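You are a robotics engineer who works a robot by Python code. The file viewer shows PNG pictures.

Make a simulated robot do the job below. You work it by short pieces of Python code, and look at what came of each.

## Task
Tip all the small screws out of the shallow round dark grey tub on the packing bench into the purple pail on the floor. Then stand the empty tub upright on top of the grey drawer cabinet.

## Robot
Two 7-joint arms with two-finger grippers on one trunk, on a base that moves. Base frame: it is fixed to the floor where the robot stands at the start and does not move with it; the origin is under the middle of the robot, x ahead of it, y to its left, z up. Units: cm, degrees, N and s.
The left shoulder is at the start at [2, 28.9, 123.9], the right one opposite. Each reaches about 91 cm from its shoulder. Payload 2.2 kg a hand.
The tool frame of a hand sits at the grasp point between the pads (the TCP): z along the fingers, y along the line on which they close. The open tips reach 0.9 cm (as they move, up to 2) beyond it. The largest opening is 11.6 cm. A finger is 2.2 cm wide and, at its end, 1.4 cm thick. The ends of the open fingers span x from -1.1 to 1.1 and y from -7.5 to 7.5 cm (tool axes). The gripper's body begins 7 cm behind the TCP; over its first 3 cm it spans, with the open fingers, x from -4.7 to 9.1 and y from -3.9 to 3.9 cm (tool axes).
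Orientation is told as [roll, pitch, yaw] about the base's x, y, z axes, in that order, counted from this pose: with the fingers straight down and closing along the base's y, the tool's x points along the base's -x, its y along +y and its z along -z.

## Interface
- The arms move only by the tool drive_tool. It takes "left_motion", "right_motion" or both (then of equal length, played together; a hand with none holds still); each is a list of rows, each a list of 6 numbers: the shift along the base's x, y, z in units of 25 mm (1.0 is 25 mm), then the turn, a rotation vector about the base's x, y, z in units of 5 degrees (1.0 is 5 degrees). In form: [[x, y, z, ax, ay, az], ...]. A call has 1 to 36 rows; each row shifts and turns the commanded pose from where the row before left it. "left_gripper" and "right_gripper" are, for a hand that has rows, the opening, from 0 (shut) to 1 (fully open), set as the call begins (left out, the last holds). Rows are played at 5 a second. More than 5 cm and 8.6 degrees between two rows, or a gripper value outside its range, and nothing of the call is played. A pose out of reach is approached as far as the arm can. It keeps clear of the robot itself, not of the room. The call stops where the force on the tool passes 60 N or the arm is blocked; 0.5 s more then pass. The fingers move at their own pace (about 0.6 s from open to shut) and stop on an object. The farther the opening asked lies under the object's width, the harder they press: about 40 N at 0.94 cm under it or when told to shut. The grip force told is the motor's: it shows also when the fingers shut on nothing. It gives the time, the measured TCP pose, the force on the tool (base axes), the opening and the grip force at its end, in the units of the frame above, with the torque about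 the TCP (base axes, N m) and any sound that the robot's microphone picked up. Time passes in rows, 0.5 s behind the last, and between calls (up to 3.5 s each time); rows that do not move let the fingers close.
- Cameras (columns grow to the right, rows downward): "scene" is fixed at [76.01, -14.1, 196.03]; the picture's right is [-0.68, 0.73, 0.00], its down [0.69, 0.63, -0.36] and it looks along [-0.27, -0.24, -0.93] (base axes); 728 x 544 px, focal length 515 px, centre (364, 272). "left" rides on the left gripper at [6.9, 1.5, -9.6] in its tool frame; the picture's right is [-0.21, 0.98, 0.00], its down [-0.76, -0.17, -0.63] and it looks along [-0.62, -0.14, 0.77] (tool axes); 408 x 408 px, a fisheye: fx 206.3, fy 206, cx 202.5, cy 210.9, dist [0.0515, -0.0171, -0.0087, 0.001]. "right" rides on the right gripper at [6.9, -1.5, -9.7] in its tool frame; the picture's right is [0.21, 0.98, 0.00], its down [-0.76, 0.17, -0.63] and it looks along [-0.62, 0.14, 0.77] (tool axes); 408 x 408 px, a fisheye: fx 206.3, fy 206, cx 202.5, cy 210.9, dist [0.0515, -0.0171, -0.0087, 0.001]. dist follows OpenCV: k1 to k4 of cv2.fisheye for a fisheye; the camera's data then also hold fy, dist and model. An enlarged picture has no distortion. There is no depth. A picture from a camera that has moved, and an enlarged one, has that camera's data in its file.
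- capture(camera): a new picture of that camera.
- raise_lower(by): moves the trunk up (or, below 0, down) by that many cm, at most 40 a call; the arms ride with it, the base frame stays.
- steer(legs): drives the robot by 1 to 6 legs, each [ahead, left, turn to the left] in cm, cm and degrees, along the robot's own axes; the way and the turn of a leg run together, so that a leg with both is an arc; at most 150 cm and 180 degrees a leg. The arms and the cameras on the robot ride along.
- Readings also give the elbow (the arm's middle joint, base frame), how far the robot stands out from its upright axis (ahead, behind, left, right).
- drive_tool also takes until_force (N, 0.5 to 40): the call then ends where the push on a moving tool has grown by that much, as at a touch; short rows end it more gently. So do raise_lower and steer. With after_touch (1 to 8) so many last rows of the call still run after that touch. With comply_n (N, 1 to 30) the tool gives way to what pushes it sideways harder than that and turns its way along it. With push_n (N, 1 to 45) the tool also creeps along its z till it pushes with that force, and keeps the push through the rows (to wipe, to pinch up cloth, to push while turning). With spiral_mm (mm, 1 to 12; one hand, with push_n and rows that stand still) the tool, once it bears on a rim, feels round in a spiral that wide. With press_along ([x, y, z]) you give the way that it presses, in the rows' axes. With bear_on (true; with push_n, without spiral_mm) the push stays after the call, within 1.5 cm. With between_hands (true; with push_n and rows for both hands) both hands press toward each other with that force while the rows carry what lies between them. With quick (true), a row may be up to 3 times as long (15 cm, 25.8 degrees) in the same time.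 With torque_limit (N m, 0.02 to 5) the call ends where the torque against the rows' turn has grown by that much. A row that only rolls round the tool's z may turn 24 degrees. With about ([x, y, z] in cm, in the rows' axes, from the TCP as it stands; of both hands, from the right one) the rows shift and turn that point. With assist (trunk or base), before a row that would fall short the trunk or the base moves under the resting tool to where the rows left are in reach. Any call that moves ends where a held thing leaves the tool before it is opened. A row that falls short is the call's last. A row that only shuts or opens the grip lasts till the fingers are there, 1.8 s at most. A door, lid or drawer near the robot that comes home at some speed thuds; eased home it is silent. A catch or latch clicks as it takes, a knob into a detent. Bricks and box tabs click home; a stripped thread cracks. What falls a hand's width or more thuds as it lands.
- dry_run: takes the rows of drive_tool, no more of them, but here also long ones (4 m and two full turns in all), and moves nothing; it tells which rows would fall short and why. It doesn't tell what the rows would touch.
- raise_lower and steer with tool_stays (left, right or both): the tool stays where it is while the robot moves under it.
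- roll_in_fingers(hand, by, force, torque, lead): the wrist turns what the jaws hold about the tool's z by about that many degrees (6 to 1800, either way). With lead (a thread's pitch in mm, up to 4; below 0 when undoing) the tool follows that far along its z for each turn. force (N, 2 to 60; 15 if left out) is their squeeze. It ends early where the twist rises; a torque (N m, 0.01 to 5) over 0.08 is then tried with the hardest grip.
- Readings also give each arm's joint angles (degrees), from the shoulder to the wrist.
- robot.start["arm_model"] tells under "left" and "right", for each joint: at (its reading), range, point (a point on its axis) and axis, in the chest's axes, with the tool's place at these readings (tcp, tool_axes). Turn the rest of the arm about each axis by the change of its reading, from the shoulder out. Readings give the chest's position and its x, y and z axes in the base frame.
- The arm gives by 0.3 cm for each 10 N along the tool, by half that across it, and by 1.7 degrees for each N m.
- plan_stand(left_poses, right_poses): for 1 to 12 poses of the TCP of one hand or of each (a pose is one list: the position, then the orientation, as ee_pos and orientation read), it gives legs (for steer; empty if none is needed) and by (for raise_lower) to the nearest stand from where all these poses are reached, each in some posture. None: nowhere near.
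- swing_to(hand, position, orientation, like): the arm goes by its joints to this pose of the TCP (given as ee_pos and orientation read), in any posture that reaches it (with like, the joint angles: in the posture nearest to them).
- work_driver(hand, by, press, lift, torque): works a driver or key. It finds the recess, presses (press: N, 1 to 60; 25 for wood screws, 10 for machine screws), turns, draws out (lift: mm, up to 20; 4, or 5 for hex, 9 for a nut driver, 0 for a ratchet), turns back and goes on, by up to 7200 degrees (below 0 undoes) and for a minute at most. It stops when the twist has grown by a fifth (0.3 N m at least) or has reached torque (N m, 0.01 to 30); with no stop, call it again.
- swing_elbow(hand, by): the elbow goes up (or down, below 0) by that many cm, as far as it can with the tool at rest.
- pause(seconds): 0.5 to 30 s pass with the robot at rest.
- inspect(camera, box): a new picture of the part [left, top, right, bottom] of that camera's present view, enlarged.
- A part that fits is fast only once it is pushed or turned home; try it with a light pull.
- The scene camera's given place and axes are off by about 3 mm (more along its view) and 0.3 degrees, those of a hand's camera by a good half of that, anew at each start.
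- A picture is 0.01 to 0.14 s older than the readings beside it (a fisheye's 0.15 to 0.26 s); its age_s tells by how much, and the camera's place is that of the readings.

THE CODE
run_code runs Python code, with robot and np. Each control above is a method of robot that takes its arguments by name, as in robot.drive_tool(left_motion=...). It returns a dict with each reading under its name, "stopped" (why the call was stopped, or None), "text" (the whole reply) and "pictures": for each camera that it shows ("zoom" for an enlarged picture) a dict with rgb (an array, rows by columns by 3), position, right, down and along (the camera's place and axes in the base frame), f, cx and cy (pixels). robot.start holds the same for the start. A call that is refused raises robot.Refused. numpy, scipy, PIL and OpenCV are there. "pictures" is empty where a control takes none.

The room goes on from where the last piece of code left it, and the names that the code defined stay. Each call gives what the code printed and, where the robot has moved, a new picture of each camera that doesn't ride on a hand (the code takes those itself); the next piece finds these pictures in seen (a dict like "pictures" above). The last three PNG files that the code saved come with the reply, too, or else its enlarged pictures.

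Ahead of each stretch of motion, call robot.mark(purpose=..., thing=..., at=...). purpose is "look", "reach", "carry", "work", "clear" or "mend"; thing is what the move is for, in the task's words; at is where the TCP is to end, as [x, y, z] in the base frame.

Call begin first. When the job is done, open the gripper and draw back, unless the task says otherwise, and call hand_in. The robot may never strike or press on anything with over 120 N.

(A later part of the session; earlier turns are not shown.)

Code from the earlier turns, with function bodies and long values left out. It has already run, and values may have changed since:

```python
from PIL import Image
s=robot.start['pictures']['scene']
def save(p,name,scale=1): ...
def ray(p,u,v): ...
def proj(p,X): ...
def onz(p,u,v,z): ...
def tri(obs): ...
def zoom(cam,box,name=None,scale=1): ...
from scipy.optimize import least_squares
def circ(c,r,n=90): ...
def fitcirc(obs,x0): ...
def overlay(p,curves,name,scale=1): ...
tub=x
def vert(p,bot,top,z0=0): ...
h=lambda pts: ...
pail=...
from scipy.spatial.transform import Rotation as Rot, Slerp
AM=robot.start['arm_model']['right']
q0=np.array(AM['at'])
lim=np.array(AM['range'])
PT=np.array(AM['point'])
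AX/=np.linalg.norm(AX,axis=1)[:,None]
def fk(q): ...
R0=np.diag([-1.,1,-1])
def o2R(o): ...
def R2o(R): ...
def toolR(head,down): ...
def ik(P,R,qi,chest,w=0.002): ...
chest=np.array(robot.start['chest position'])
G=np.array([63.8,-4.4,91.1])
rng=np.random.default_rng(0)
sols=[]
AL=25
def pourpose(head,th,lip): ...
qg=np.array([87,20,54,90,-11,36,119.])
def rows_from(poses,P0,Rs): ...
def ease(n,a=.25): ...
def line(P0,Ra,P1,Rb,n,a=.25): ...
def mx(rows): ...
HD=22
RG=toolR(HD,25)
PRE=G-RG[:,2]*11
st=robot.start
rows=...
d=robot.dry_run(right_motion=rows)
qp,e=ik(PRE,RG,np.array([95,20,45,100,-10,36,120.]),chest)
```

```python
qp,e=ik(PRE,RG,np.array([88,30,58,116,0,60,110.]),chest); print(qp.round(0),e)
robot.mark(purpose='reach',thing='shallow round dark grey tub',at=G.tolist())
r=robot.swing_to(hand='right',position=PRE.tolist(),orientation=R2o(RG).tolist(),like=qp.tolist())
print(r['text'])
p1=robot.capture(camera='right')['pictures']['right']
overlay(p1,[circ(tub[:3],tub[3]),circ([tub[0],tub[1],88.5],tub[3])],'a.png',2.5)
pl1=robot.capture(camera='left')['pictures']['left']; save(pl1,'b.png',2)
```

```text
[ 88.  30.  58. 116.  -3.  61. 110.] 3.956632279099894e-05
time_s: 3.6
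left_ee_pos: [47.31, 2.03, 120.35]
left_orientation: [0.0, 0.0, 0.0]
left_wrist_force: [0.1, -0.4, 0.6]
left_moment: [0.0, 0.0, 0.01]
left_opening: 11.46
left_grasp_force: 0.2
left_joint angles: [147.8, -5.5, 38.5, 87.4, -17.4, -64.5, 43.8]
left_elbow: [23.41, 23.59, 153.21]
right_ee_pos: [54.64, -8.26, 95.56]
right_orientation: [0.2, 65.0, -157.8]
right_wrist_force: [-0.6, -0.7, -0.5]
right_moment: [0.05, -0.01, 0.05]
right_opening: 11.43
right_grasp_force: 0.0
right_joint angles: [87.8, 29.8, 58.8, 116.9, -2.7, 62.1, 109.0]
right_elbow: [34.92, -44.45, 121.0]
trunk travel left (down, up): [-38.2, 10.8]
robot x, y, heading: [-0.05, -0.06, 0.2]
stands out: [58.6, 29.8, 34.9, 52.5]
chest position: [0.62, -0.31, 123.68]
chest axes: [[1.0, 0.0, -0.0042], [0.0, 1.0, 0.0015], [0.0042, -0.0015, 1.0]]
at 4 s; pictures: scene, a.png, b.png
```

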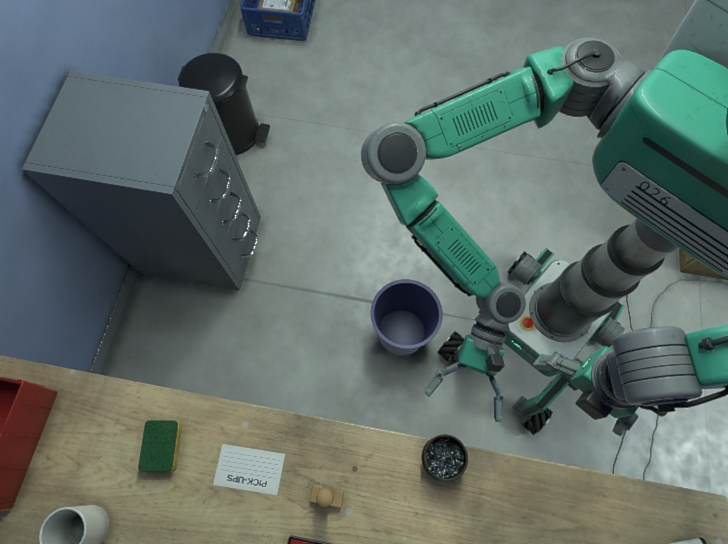

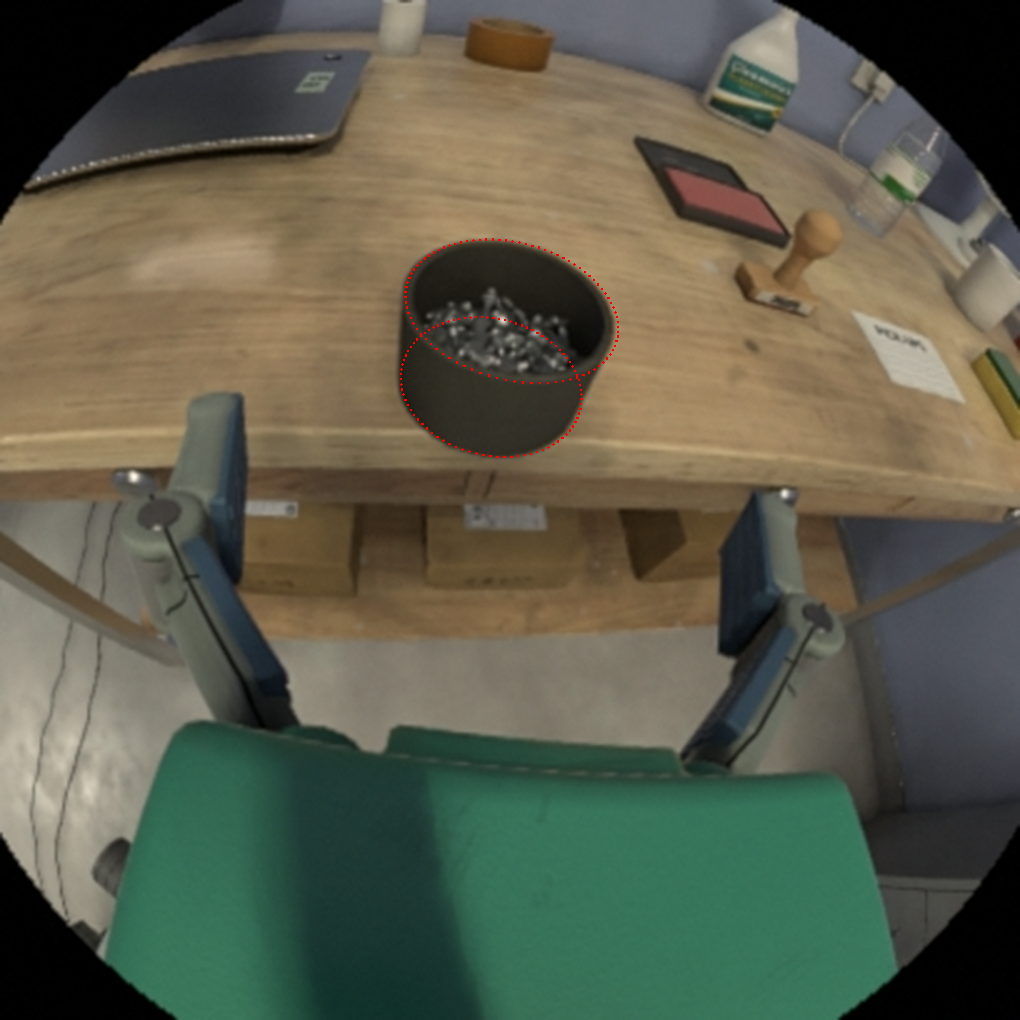

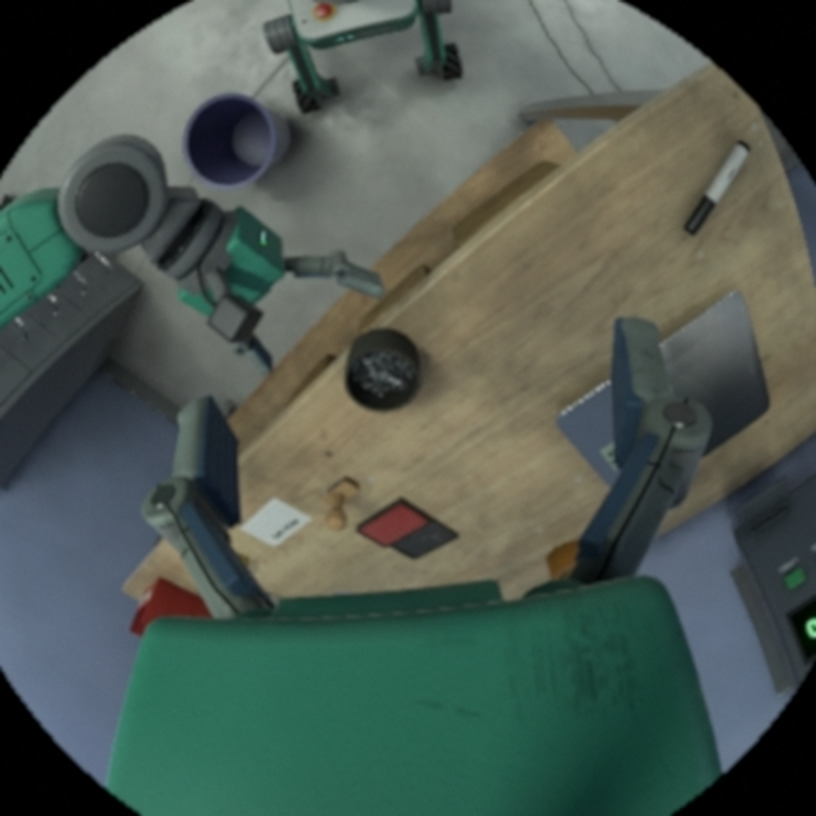

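```python
def cur(r): return np.array(r['right_ee_pos']),o2R(r['right_orientation'])
def brief(r):
    print('\n'.join(l for l in r['text'].split('\n') if not l.startswith('left_') and not l.startswith('chest axes'))); print('stopped',r['stopped'])
G=np.array([63.95,-4.28,91.1])
P,R=cur(r)
rows=rows_from(line(P,R,G,RG,9,.35),P,R)
r=robot.drive_tool(right_motion=rows); brief(r)
if r['stopped'] is None and np.linalg.norm(r['right_wrist_force'])<4:
    r=robot.drive_tool(right_motion=[[0]*6]*2,right_gripper=7.4/11.6); brief(r)
p2=robot.capture(camera='right')['pictures']['right']
overlay(p2,[circ(tub[:3],tub[3]),circ([tub[0],tub[1],88.5],tub[3])],'a.png',2.5)
zoom('left',[110,110,250,250],'b.png',2);
```

```text
time_s: 6.4
right_ee_pos: [63.68, -4.29, 91.23]
right_orientation: [-0.1, 64.8, -158.0]
right_wrist_force: [-1.1, 0.0, -0.5]
right_moment: [0.03, -0.01, 0.02]
right_opening: 11.43
right_grasp_force: 0.0
right_joint angles: [83.0, 19.5, 60.9, 92.8, -1.9, 49.1, 110.1]
right_elbow: [36.8, -38.67, 118.32]
right joints allow a turn about the tool's z of: [150.0, -150.0]
trunk travel left (down, up): [-38.2, 10.8]
robot x, y, heading: [-0.05, -0.06, 0.2]
stands out: [67.7, 29.8, 35.0, 46.4]
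chest position: [0.52, -0.08, 123.86]
stopped None
time_s: 7.4
right_ee_pos: [63.78, -4.08, 91.44]
right_orientation: [-0.4, 64.8, -158.3]
right_wrist_force: [-1.5, 0.4, 1.7]
right_mean force: [-0.6, -0.03, 0.38]
right_moment: [0.01, 0.0, 0.0]
right_opening: 8.18
right_grasp_force: 34.9
right_joint angles: [83.0, 19.5, 60.9, 92.8, -1.8, 49.0, 110.2]
right_elbow: [36.8, -38.67, 118.32]
right joints allow a turn about the tool's z of: [150.0, -150.0]
trunk travel left (down, up): [-38.2, 10.8]
robot x, y, heading: [-0.05, -0.06, 0.2]
stands out: [67.7, 29.8, 35.0, 46.4]
chest position: [0.49, -0.08, 123.86]
stopped None
at 7 s; pictures: scene, a.png, b.png
```

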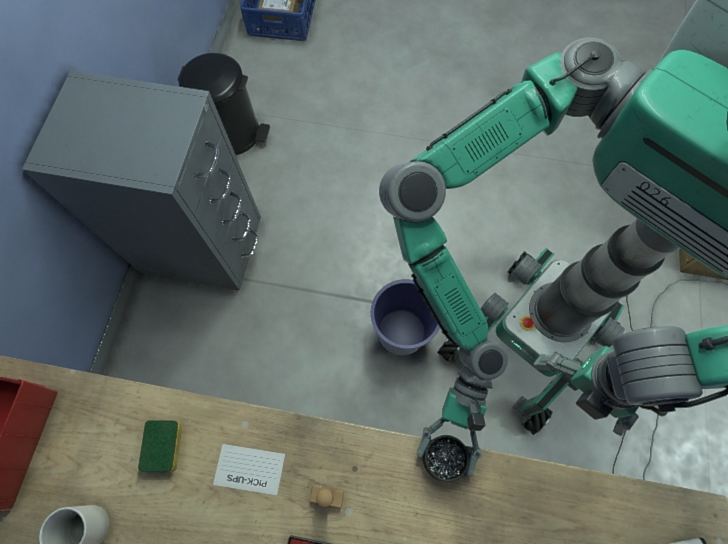

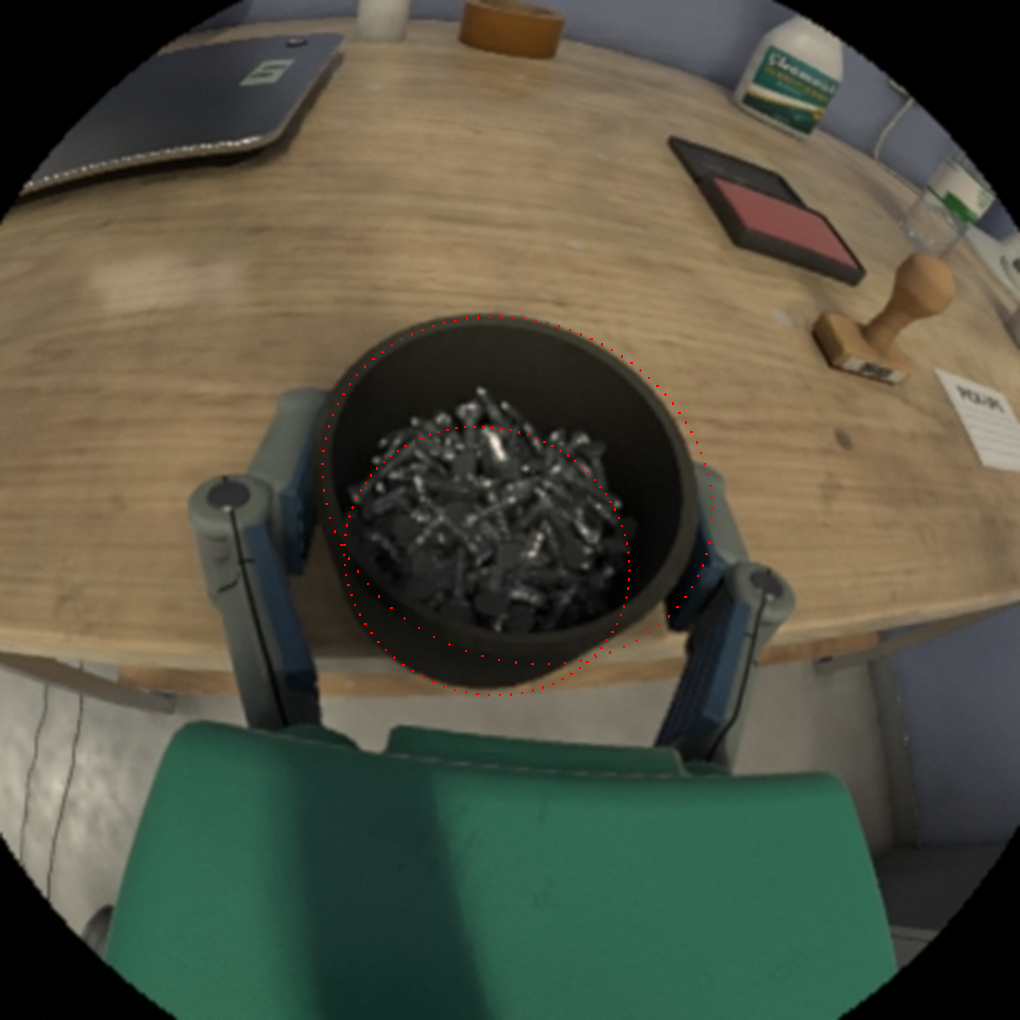

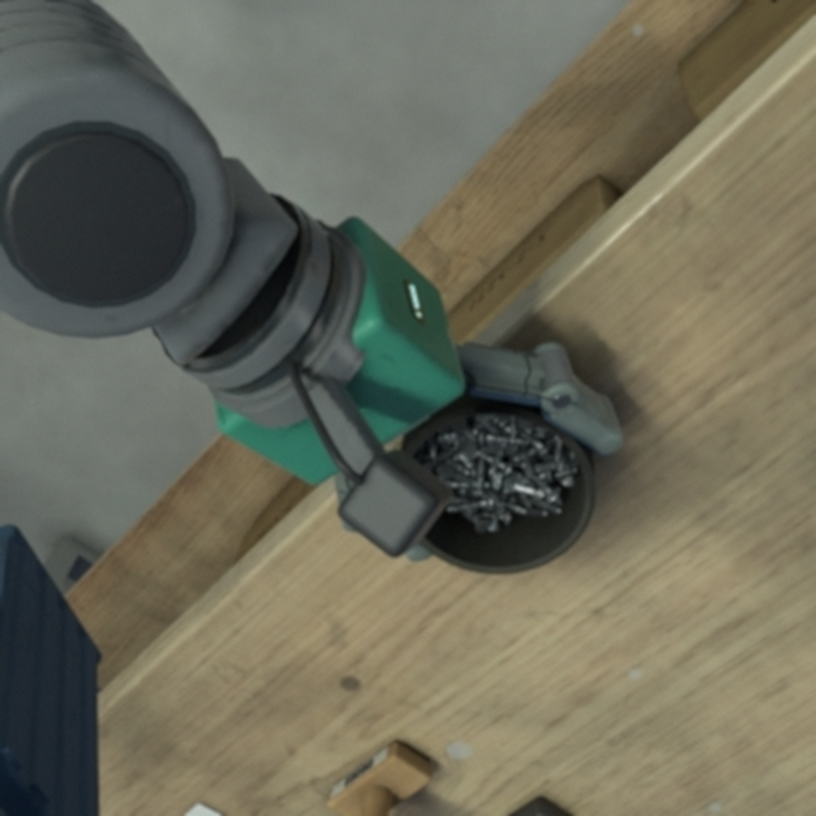

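```python
Pg,Rg=cur(r)
a=np.radians(25); UPt=np.array([np.cos(a),0,-np.sin(a)]); FARt=np.array([np.sin(a),0,np.cos(a)]); LFt=np.cross(UPt,FARt)
RIMt=UPt*1.9+FARt*0.1
def pp(head,th,psi,lip):
    t=np.radians(th);ps=np.radians(psi); e=FARt*np.cos(ps)+LFt*np.sin(ps)
    g=e*np.sin(t)-UPt*np.cos(t)
    beta=np.degrees(np.arcsin(g[2])); phi=np.arctan2(g@LFt,-g[0])
    R=toolR(head,beta)@Rot.from_rotvec([0,0,-phi]).as_matrix()
    assert np.allclose(R@g,[0,0,-1],atol=1e-6)
    return np.array(lip)-R@(RIMt+e*3.9),R,beta,np.degrees(phi)
def box(x,y,z): return np.array([[i,j,k] for i in np.linspace(*x,7) for j in np.linspace(*y,7) for k in np.linspace(*z,7)])
tt=np.linspace(0,2*np.pi,24)
body=np.vstack([box((-4.7,9.5),(-3.9,3.9),(-13,-7)),box((-5.5,5.5),(-5.5,5.5),(-26,-9)),box((-1.1,1.1),(-7,7),(-7,2))]+[RIMt-UPt*h_+4.2*(np.outer(np.cos(tt),FARt)+np.outer(np.sin(tt),LFt)) for h_ in (0,4.7)])
def clear(P,R):
    X=P+body@R.T; return np.hypot(np.maximum(abs(np.hypot(X[:,0]-pail[0],X[:,1]-pail[1])-11.7)-.6,0),np.maximum(X[:,2]-26.8,0)).min()
def lipz(th): return np.interp(th,[0,25,50,90,140],[42,32,29,29,33.5])
for bx,head in [(-17,0),(-17,-10),(-17,10)]:
    q=np.array(r['right_joint angles']); ch=chest+[bx,0,-37]; print(bx,head)
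    for u in np.linspace(0,1,6)[1:]:
        q,e=ik(Pg+(np.array([pail[0]-bx-3,pail[1]-2,88])-Pg)*u,toolR(22+(head-22)*u,25),q,chest)
    for th in range(0,141,10):
        P,R,b,ph=pp(head,th,35,[pail[0],pail[1],lipz(th)])
        q,e=ik(P,R,q,ch,w=.004)
        if th%20==0: print('  ',th,round(b),round(ph),P.round(1),(R@UPt).round(2),q.round(0),round(e,1),(fk(q)[2][3]+ch).round(0),'clr',round(clear(P,R),1))
```

```text
-17 0
   0 25 0 [ 26.  -39.9  40.1] [-0.  0.  1.] [ 63.  60.  47. 110. -42.  65. 135.] 0.0 [  2. -59.  76.] clr 10.9
   20 41 15 [ 26.  -40.6  33.6] [0.25 0.23 0.94] [ 68.  54.  41. 103. -27.  53. 121.] 0.0 [  5. -57.  76.] clr 5.7
   40 53 38 [ 27.1 -41.4  31.3] [0.32 0.56 0.77] [ 79.  45.  28.  98. -13.  41. 101.] 0.0 [ 11. -54.  79.] clr 4.3
   60 59 73 [ 29.2 -41.3  31.5] [0.01 0.87 0.5 ] [ 87.  31.  12.  95. -12.  34.  84.] 0.0 [ 16. -47.  82.] clr 4.4
   80 54 108 [ 30.4 -39.9  32.6] [-0.48  0.86  0.17] [ 89.  19.   1.  96. -16.  43.  67.] 0.0 [ 19. -41.  83.] clr 4.8
   100 41 131 [ 30.1 -38.5  34.2] [-0.71  0.68 -0.17] [ 85.  12.  -5. 100. -14.  64.  51.] 0.0 [ 20. -36.  81.] clr 5.0
   120 26 147 [ 28.9 -37.5  36.1] [-0.71  0.5  -0.5 ] [ 79.   8.  -7. 100.  -9.  86.  39.] 0.0 [ 20. -34.  77.] clr 3.2
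   140 9 158 [ 27.7 -36.8  37.5] [-0.55  0.34 -0.77] [ 71.   5.  -7.  95.  -4. 106.  29.] 0.0 [ 18. -33.  72.] clr 1.8
-17 -10
   0 25 0 [ 25.6 -39.3  40.1] [0. 0. 1.] [ 63.  55.  48. 112. -31.  77. 135.] 0.0 [  4. -57.  75.] clr 10.9
   20 41 15 [ 25.5 -40.   33.6] [0.29 0.19 0.94] [ 67.  51.  43. 105. -18.  62. 122.] 0.0 [  7. -56.  75.] clr 5.7
   40 53 38 [ 26.5 -40.9  31.3] [0.41 0.49 0.77] [ 77.  45.  31. 100.  -4.  48. 101.] 0.0 [ 11. -53.  78.] clr 4.3
   60 59 73 [ 28.5 -41.2  31.5] [0.16 0.85 0.5 ] [86. 32. 15. 97.  0. 39. 81.] 0.0 [ 16. -47.  82.] clr 4.4
   80 54 108 [ 30.  -40.1  32.6] [-0.32  0.93  0.17] [88. 19.  4. 98. -4. 45. 65.] 0.0 [ 19. -41.  83.] clr 4.8
   100 41 131 [ 29.9 -38.7  34.2] [-0.58  0.79 -0.17] [ 85.  10.  -2. 101.  -2.  64.  52.] 0.0 [ 20. -35.  81.] clr 5.0
   120 26 147 [ 29.  -37.5  36.1] [-0.61  0.61 -0.5 ] [ 80.   4.  -5. 101.   4.  85.  41.] 0.0 [ 20. -32.  77.] clr 3.2
   140 9 158 [ 27.9 -36.5  37.5] [-0.48  0.43 -0.77] [ 71.   0.  -6.  96.  11. 104.  32.] 0.0 [ 18. -29.  72.] clr 1.8
-17 10
   0 25 0 [ 26.4 -40.4  40.1] [ 0. -0.  1.] [ 64.  64.  48. 107. -53.  54. 139.] 0.0 [  0. -60.  77.] clr 10.9
   20 41 15 [ 26.6 -41.2  33.6] [0.2  0.27 0.94] [ 69.  57.  41. 100. -38.  43. 122.] 0.0 [  4. -58.  77.] clr 5.7
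   40 53 38 [ 27.8 -41.7  31.3] [0.22 0.6  0.77] [ 80.  46.  26.  95. -25.  34. 103.] 0.0 [ 10. -54.  80.] clr 4.3
   60 59 73 [ 29.8 -41.3  31.5] [-0.14  0.85  0.5 ] [ 87.  32.  11.  93. -24.  30.  87.] 0.0 [ 16. -48.  83.] clr 4.4
   80 54 108 [ 30.8 -39.7  32.6] [-0.62  0.77  0.17] [ 89.  21.   0.  94. -28.  41.  68.] 0.0 [ 19. -42.  83.] clr 4.8
   100 41 131 [ 30.2 -38.4  34.2] [-0.82  0.55 -0.17] [ 85.  15.  -5.  98. -26.  63.  49.] 0.0 [ 20. -38.  81.] clr 5.0
   120 26 147 [ 28.9 -37.6  36.1] [-0.78  0.37 -0.5 ] [ 79.  13.  -7.  99. -23.  85.  35.] 0.0 [ 19. -37.  77.] clr 3.2
   140 9 158 [ 27.5 -37.   37.5] [-0.6   0.24 -0.77] [ 71.  12.  -6.  93. -21. 105.  23.] 0.0 [ 18. -37.  73.] clr 1.8
at 7 s; pictures: none, as the robot has not moved
```

```python
def bez(cps,Ra,Rb,n,a=.25):
    cps=np.array(cps,float); t=np.linspace(0,1,400)[:,None]
    C=(1-t)**3*cps[0]+3*(1-t)**2*t*cps[1]+3*(1-t)*t**2*cps[2]+t**3*cps[3]
    S=np.r_[0,np.cumsum(np.linalg.norm(np.diff(C,axis=0),axis=1))];S/=S[-1]
    sl=Slerp([0,1],Rot.from_matrix([Ra,Rb]))
    return [(np.array([np.interp(u,S,C[:,k]) for k in range(3)]),sl(min(u,1)).as_matrix()) for u in ease(n,a)]
P1=np.array([47,-39.9,80.])
ps=bez([Pg,Pg+[0,0,13],P1+[5,11,18],P1],Rg,toolR(0,25),20,.3)
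print([(round(p[0]*.844+p[1]*.537,1),round(p[2],1)) for p,_ in ps])
rows=rows_from(ps,Pg,Rg); print(mx(rows))
d=robot.dry_run(right_motion=rows); print(d['text'])
if 'fall short:' not in d['text']:
    robot.mark(purpose='carry',thing='tub of screws to the purple pail',at=[26,-39.9,43])
    r=robot.drive_tool(right_motion=rows); brief(r)
    save(robot.capture(camera='right')['pictures']['right'],'a.png',2)
```

```text
[(np.float64(51.6), np.float64(91.7)), (np.float64(51.6), np.float64(92.6)), (np.float64(51.3), np.float64(94.0)), (np.float64(50.4), np.float64(95.8)), (np.float64(48.5), np.float64(97.3)), (np.float64(45.9), np.float64(98.2)), (np.float64(42.9), np.float64(98.2)), (np.float64(39.9), np.float64(97.7)), (np.float64(37.0), np.float64(96.7)), (np.float64(34.2), np.float64(95.5)), (np.float64(31.5), np.float64(93.9)), (np.float64(29.0), np.float64(92.2)), (np.float64(26.5), np.float64(90.2)), (np.float64(24.2), np.float64(87.9)), (np.float64(22.2), np.float64(85.7)), (np.float64(20.7), np.float64(83.8)), (np.float64(19.6), np.float64(82.2)), (np.float64(18.8), np.float64(81.0)), (np.float64(18.4), np.float64(80.2)), (np.float64(18.2), np.float64(80.0))]
(np.float64(3.545556546386935), np.float64(1.5759834276295979))
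every row is in reach
time_s: 11.7
right_ee_pos: [47.14, -40.05, 79.87]
right_orientation: [-0.1, 64.9, 180.0]
right_wrist_force: [0.2, -0.4, -2.9]
right_moment: [-0.02, 0.0, -0.01]
right_opening: 8.18
right_grasp_force: 35.1
right_joint angles: [70.3, 60.8, 47.5, 111.2, -36.5, 61.3, 132.1]
right_elbow: [19.94, -59.44, 115.12]
right joints allow a turn about the tool's z of: [50.0, -330.0]
trunk travel left (down, up): [-38.2, 10.8]
robot x, y, heading: [-0.05, -0.06, 0.2]
stands out: [53.0, 29.8, 34.7, 68.1]
chest position: [0.44, -0.32, 123.71]
stopped None
at 12 s; pictures: scene, a.png
```

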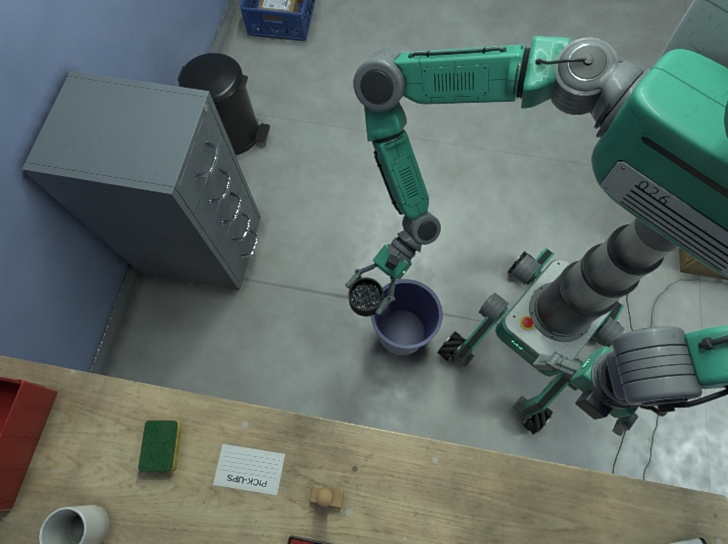

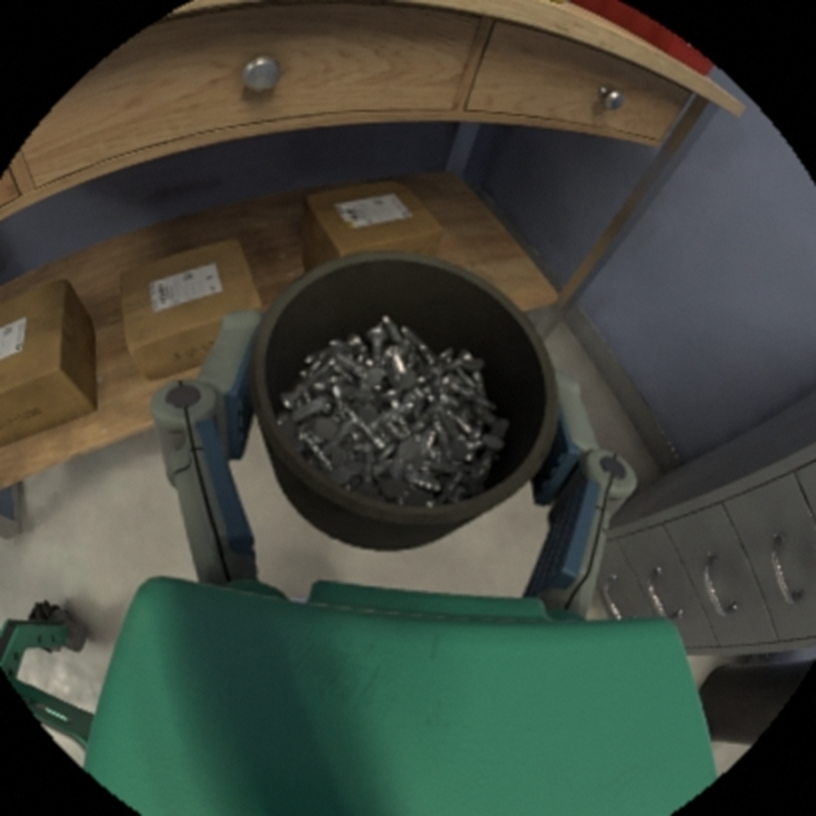

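```python
r=robot.steer(legs=[[-21,0,0]]); brief(r)
if r['stopped'] is None:
    r=robot.raise_lower(by=-36); brief(r)
pl2=robot.capture(camera='left')['pictures']['left']; overlay(pl2,[circ(pail[:3],pail[3])],'b.png',2)
p3=robot.capture(camera='right')['pictures']['right']; overlay(p3,[circ(pail[:3],pail[3])],'a.png',2)
```

```text
time_s: 13.2
right_ee_pos: [25.7, -40.04, 80.04]
right_orientation: [-0.2, 65.2, 179.9]
right_wrist_force: [-0.6, 0.5, -2.5]
right_moment: [0.01, -0.03, 0.04]
right_opening: 8.18
right_grasp_force: 34.9
right_joint angles: [70.4, 60.8, 47.5, 111.1, -36.4, 61.2, 132.1]
right_elbow: [-1.01, -59.56, 115.11]
trunk travel left (down, up): [-38.2, 10.8]
robot x, y, heading: [-21.15, -0.24, -0.0]
stands out: [52.6, 30.9, 34.7, 68.1]
chest position: [-21.06, -0.34, 123.75]
stopped None
time_s: 18.1
right_ee_pos: [25.88, -40.05, 44.05]
right_orientation: [-0.2, 65.1, 179.9]
right_wrist_force: [0.1, 0.0, -2.6]
right_moment: [0.04, 0.02, -0.01]
right_opening: 8.18
right_grasp_force: 35.0
right_joint angles: [70.4, 61.1, 47.7, 111.3, -36.4, 61.1, 131.8]
right_elbow: [-1.22, -59.34, 79.01]
trunk travel left (down, up): [-2.2, 46.8]
robot x, y, heading: [-21.15, -0.24, -0.0]
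stands out: [52.9, 30.8, 34.8, 68.1]
chest position: [-20.78, -0.3, 87.61]
stopped None
at 18 s; pictures: scene, b.png, a.png
```

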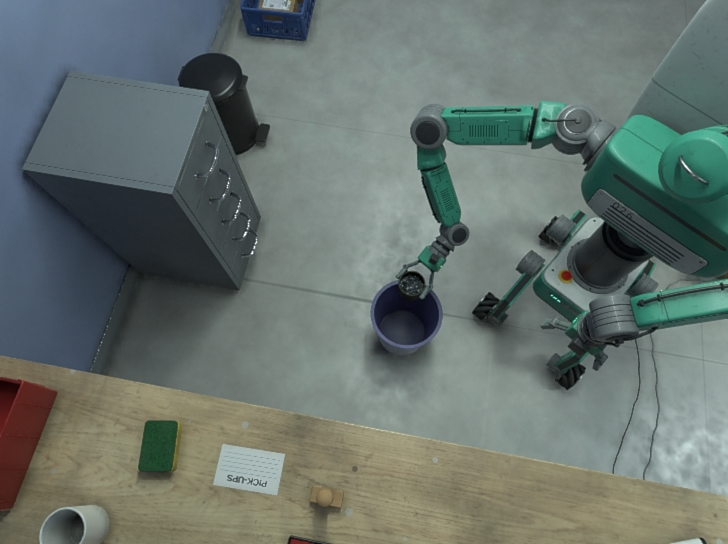

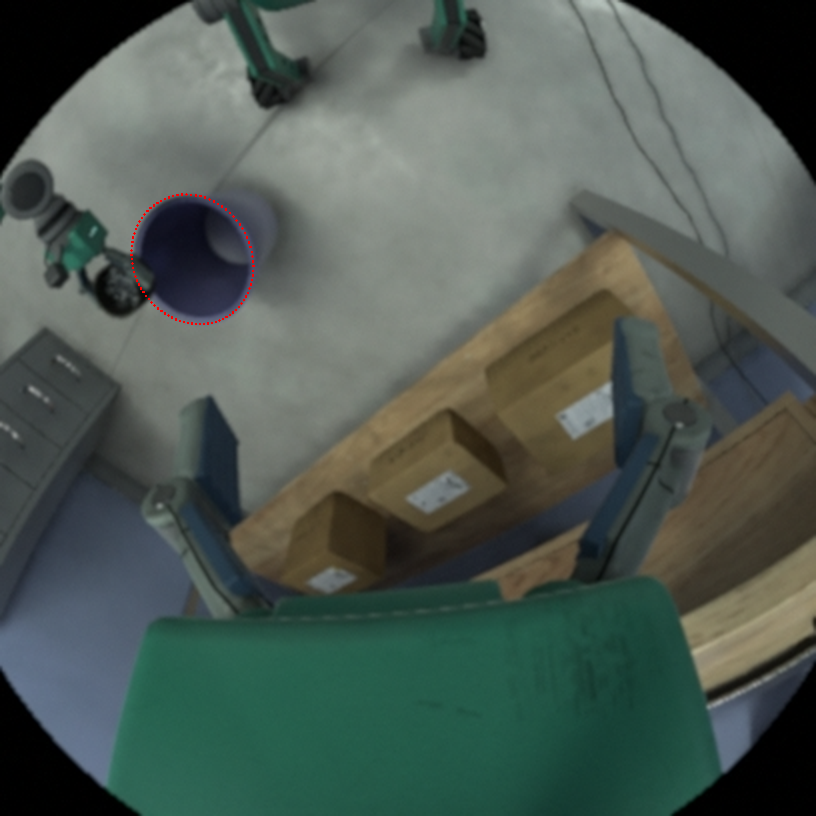

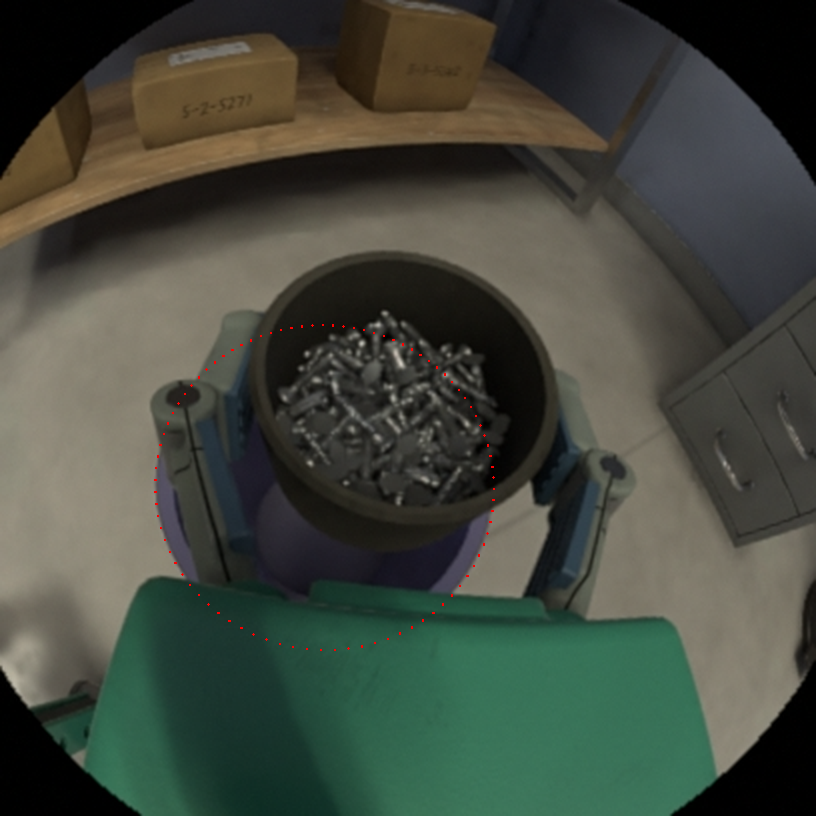

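```python
from scipy.interpolate import PchipInterpolator as PI
P,R=cur(r)
thk=PI([0,2,9,29,34,36],[0,6,42,110,133,138]); zk=PI([0,1,5,9,13,22,30,36],[P[2]+1.9,P[2]+.9,36,30.3,29,29,31.8,34.3])
LIP=np.array([pail[0]+.5,pail[1]-.7])
ps=[pp(0,float(thk(i)),35,[*LIP,float(zk(i))])[:2] for i in range(1,37)]
print([round(float(clear(*p)),1) for p in ps])
rows=rows_from(ps,P,R); print(mx(rows))
d=robot.dry_run(right_motion=rows); print(d['text'])
if 'fall short:' not in d['text'] and min(clear(*p) for p in ps)>2.3:
    robot.mark(purpose='work',thing='tip the small screws out of the tub into the purple pail',at=ps[-1][0].tolist())
    r=robot.drive_tool(right_motion=rows); brief(r)
    save(robot.capture(camera='right')['pictures']['right'],'a.png',2)
    zoom('left',[40,70,160,190],'b.png',2)
    zoom('scene',[330,245,490,375],'c.png',1.5)
```

```text
[14.1, 12.7, 10.7, 8.7, 7.2, 6.0, 5.0, 4.3, 4.0, 3.9, 3.8, 3.8, 4.0, 4.2, 4.3, 4.5, 4.6, 4.5, 4.5, 4.5, 4.5, 4.4, 4.4, 4.5, 4.6, 4.9, 5.2, 5.0, 4.7, 4.3, 3.8, 3.4, 3.0, 2.9, 2.9, 3.0]
(np.float64(2.2018535693781067), np.float64(7.4608030674502075))
every row is in reach
time_s: 26.4
right_ee_pos: [28.31, -37.59, 38.14]
right_orientation: [64.8, -64.8, -66.7]
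right_wrist_force: [-0.2, 1.3, 0.2]
right_moment: [0.01, 0.01, 0.02]
right_opening: 8.11
right_grasp_force: 32.4
right_joint angles: [73.8, 4.3, -8.9, 90.7, -3.5, 97.4, 31.8]
right_elbow: [14.71, -32.1, 74.63]
right joints allow a turn about the tool's z of: [180.0, -120.0]
trunk travel left (down, up): [-2.2, 46.8]
robot x, y, heading: [-21.16, -0.24, -0.0]
stands out: [53.0, 30.8, 35.0, 43.1]
chest position: [-20.72, -0.14, 87.81]
stopped None
at 26 s; pictures: scene, a.png, b.png, c.png
```

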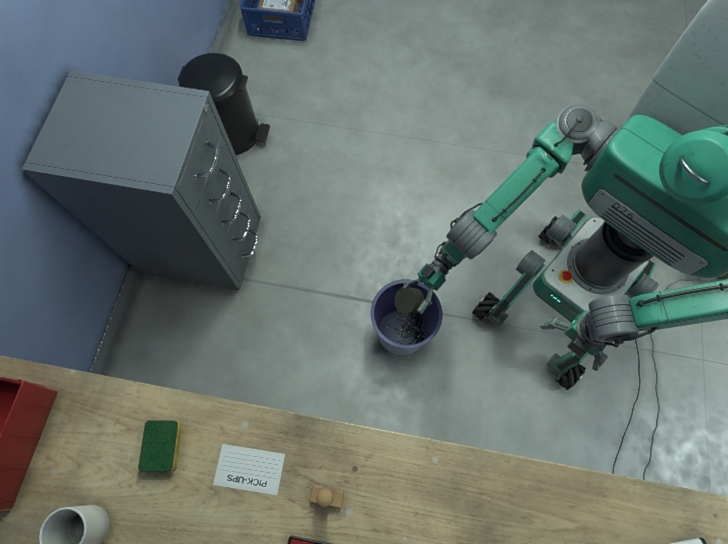

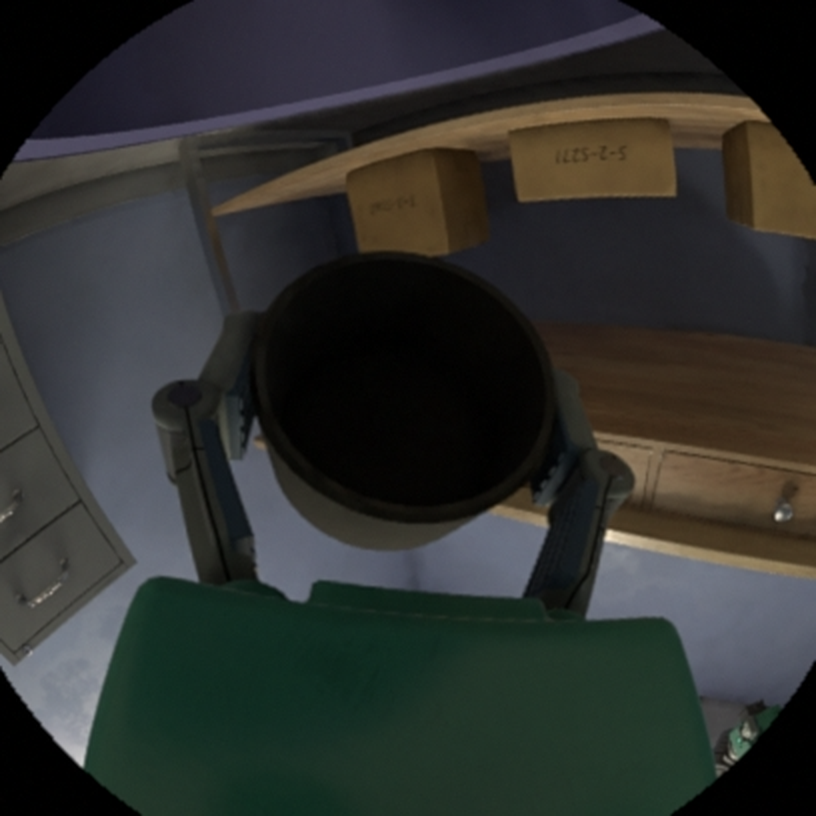

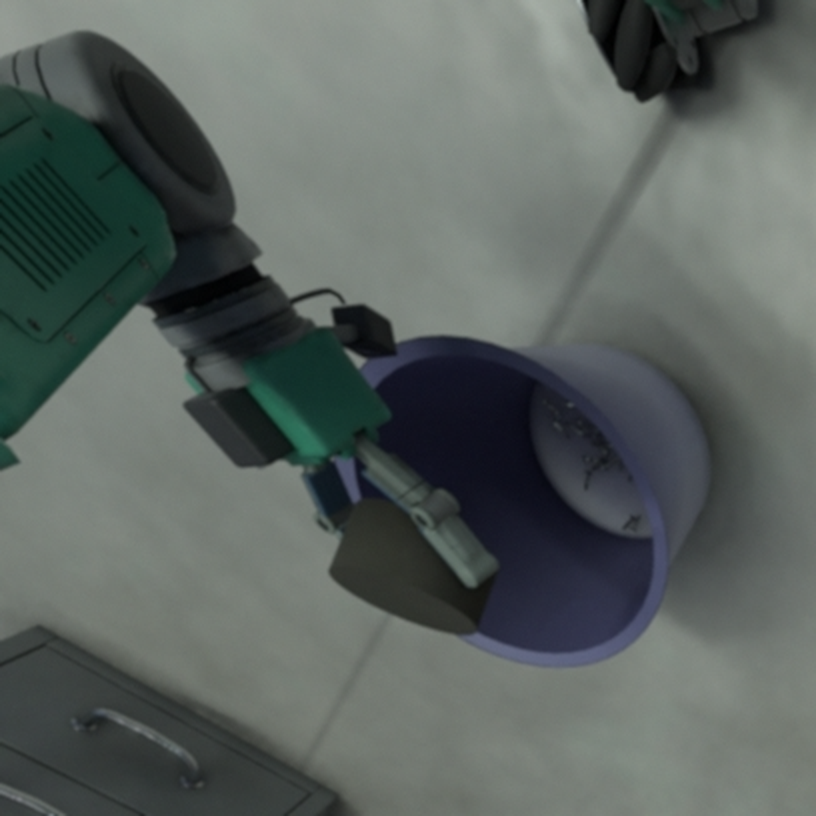

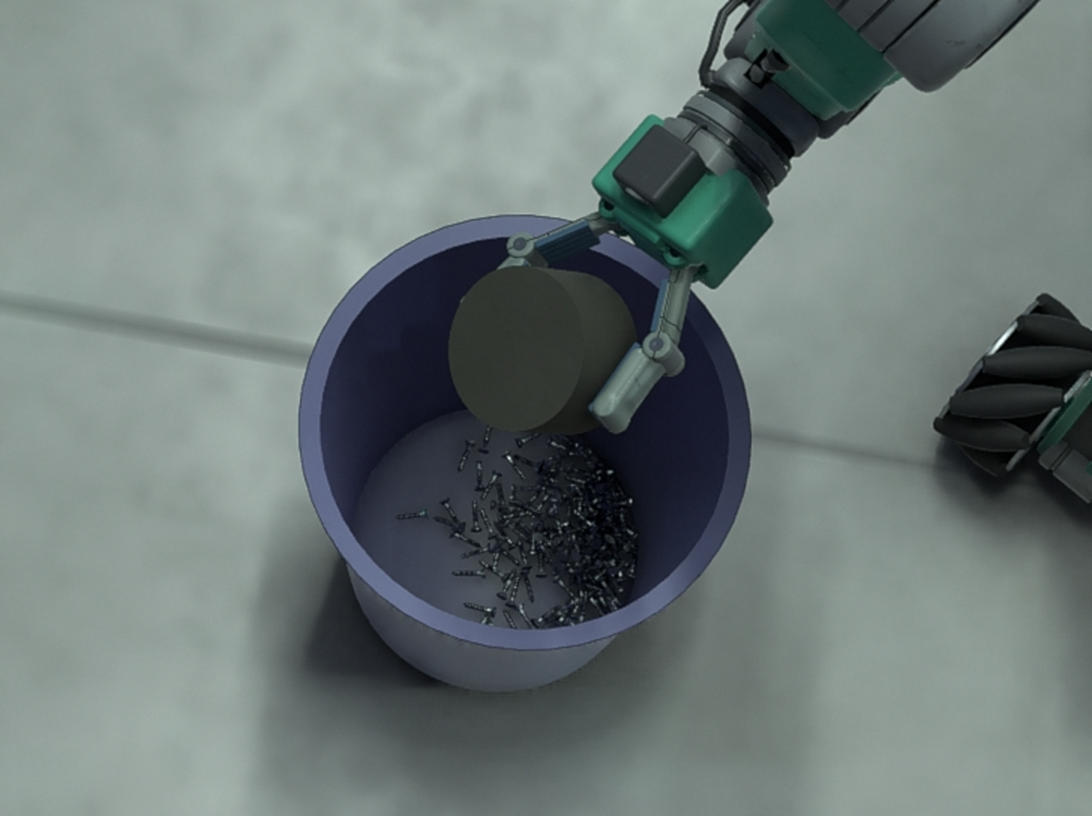

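```python
z=zoom('right',[120,115,290,285]); Image.fromarray((255*np.clip(z['rgb']/70.,0,1)**.7).astype(np.uint8)).resize((816,816)).save('a.png')
P,R=cur(r); ch=np.array(r['chest position']); qn=np.array(r['right_joint angles'])
for P1,hd in [(np.array([32,-40,87.]),0),(np.array([32,-42,87.]),-15),(np.array([29,-39,52.]),0)]:
    ps=line(P,R,P1,toolR(hd,25),26,.2)
    print([round(float(clear(*p)),1) for p in ps[:10]])
    ps2=ps+line(P1,toolR(hd,25),[54,-44,P1[2]-7],toolR(hd,25),8)
    rows=rows_from(ps2,P,R); print(mx(rows[:26]))
    print(robot.dry_run(right_motion=rows)['text'])
    q=qn.copy()
    for i,p in enumerate(ps2):
        q,e=ik(*p,q,ch,w=.004)
        if i in(8,16,25,33): print(i,q.round(0),round(e,1),(fk(q)[2][3]+ch).round(0))
```

```text
[3.0, 3.7, 4.9, 6.6, 8.9, 11.7, 14.8, 18.0, 21.1, 23.2]
(np.float64(2.3577036141010255), np.float64(7.554758421868515))
every row is in reach
8 [100.  19.   0. 117. -13.  92.  63.] 0.0 [ 15. -41.  91.]
16 [141.  43.   5. 134.  -4.  60.  92.] 0.0 [  0. -53. 107.]
25 [167.  61.  14. 131.  39.  41.  89.] 0.0 [-12. -60. 105.]
33 [125.  42.  31.  84.  33.  18.  99.] 0.0 [  5. -52. 102.]
[2.9, 3.6, 4.7, 6.4, 8.6, 11.4, 14.3, 17.5, 20.8, 22.9]
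(np.float64(2.3643752647750533), np.float64(7.782390779450248))
every row is in reach
8 [ 97.  20.   3. 115. -10.  98.  62.] 0.0 [ 15. -41.  89.]
16 [133.  47.  14. 134.   3.  76.  87.] 0.0 [  2. -55. 103.]
25 [157.  61.  26. 131.  41.  61.  95.] 0.0 [ -9. -60. 104.]
33 [123.  39.  35.  85.  39.  37. 101.] 0.0 [  7. -50. 102.]
[2.8, 3.0, 3.4, 4.0, 4.8, 6.0, 7.4, 8.9, 10.6, 11.3]
(np.float64(0.670358472626033), np.float64(7.554758421868515))
every row is in reach
8 [ 82.  17.   4. 100. -12.  93.  65.] 0.0 [ 15. -39.  80.]
16 [ 92.  38.  17. 112. -21.  79. 104.] 0.0 [ 10. -50.  86.]
25 [ 96.  55.  27. 118. -26.  63. 136.] 0.0 [  3. -58.  88.]
33 [ 76.  31.  42.  51. -35.  25. 164.] 0.0 [ 12. -46.  78.]
at 26 s; pictures: scene, a.png
```

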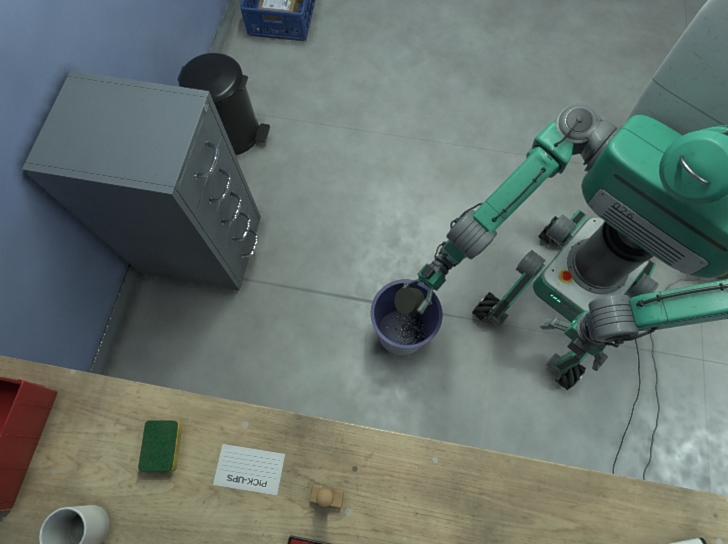

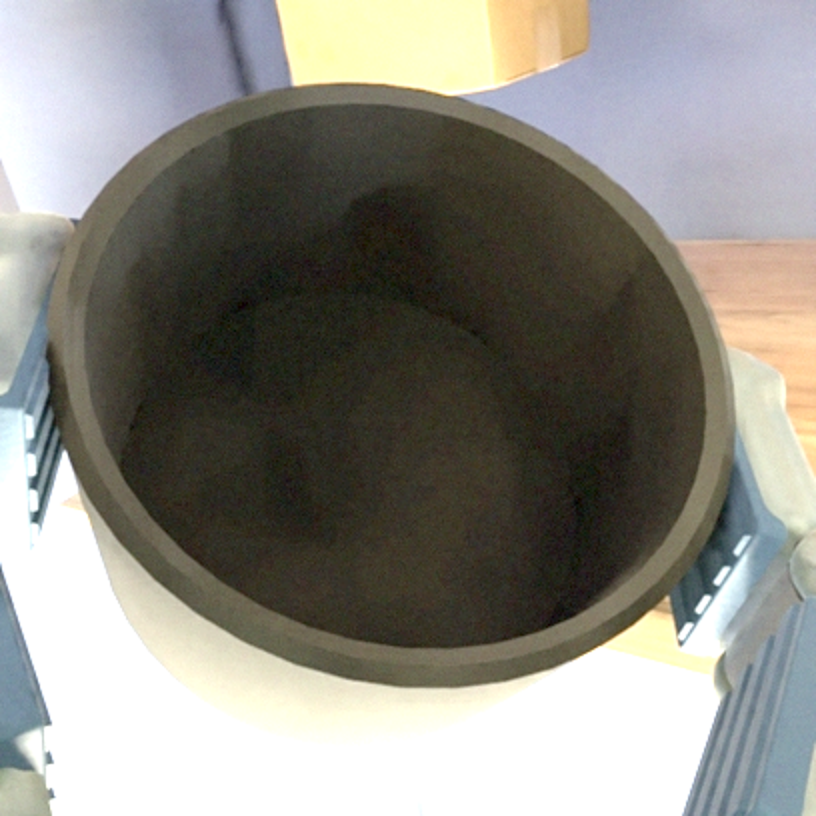

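```python
P1=np.array([54,-42,86.]); R1=toolR(-10,25.1)
ps=bez([P,P+[0,0,18],P1+[-14,2,-10],P1],R,R1,26,.2)
rows=rows_from(ps,P,R); print(mx(rows),min(clear(*p) for p in ps))
d=robot.dry_run(right_motion=rows+[[0,0,-3,0,0,0]]); print(d['text'])
if 'fall short:' not in d['text']:
    robot.mark(purpose='carry',thing='empty tub to the top of the grey drawer cabinet',at=[54,-123,80.2])
    r=robot.drive_tool(right_motion=rows); brief(r)
    u,v=proj(s,r['right_ee_pos'])[0]
    zoom('scene',[int(u-50),int(v-40),int(u+50),int(v+40)],'a.png')
    zoom('scene',[310,240,510,400],'c.png',1.5)
    zoom('left',[30,60,180,210],'b.png',2)
```

```text
(np.float64(2.708647219046505), np.float64(7.705362259432144)) 2.978690098486217
every row is in reach
time_s: 32.8
right_ee_pos: [54.05, -41.99, 86.15]
right_orientation: [0.4, 64.9, 170.8]
right_wrist_force: [0.2, 0.2, -0.9]
right_moment: [0.0, -0.02, 0.0]
right_opening: 8.11
right_grasp_force: 32.9
right_joint angles: [133.0, 36.2, 30.6, 85.9, 49.9, 30.2, 92.2]
right_elbow: [4.74, -49.08, 106.52]
right joints allow a turn about the tool's z of: [110.0, -320.0]
trunk travel left (down, up): [-2.2, 46.8]
robot x, y, heading: [-21.15, -0.24, -0.0]
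stands out: [78.0, 30.8, 34.9, 57.5]
chest position: [-20.74, -0.24, 87.63]
stopped None
at 33 s; pictures: scene, a.png, c.png, b.png
```

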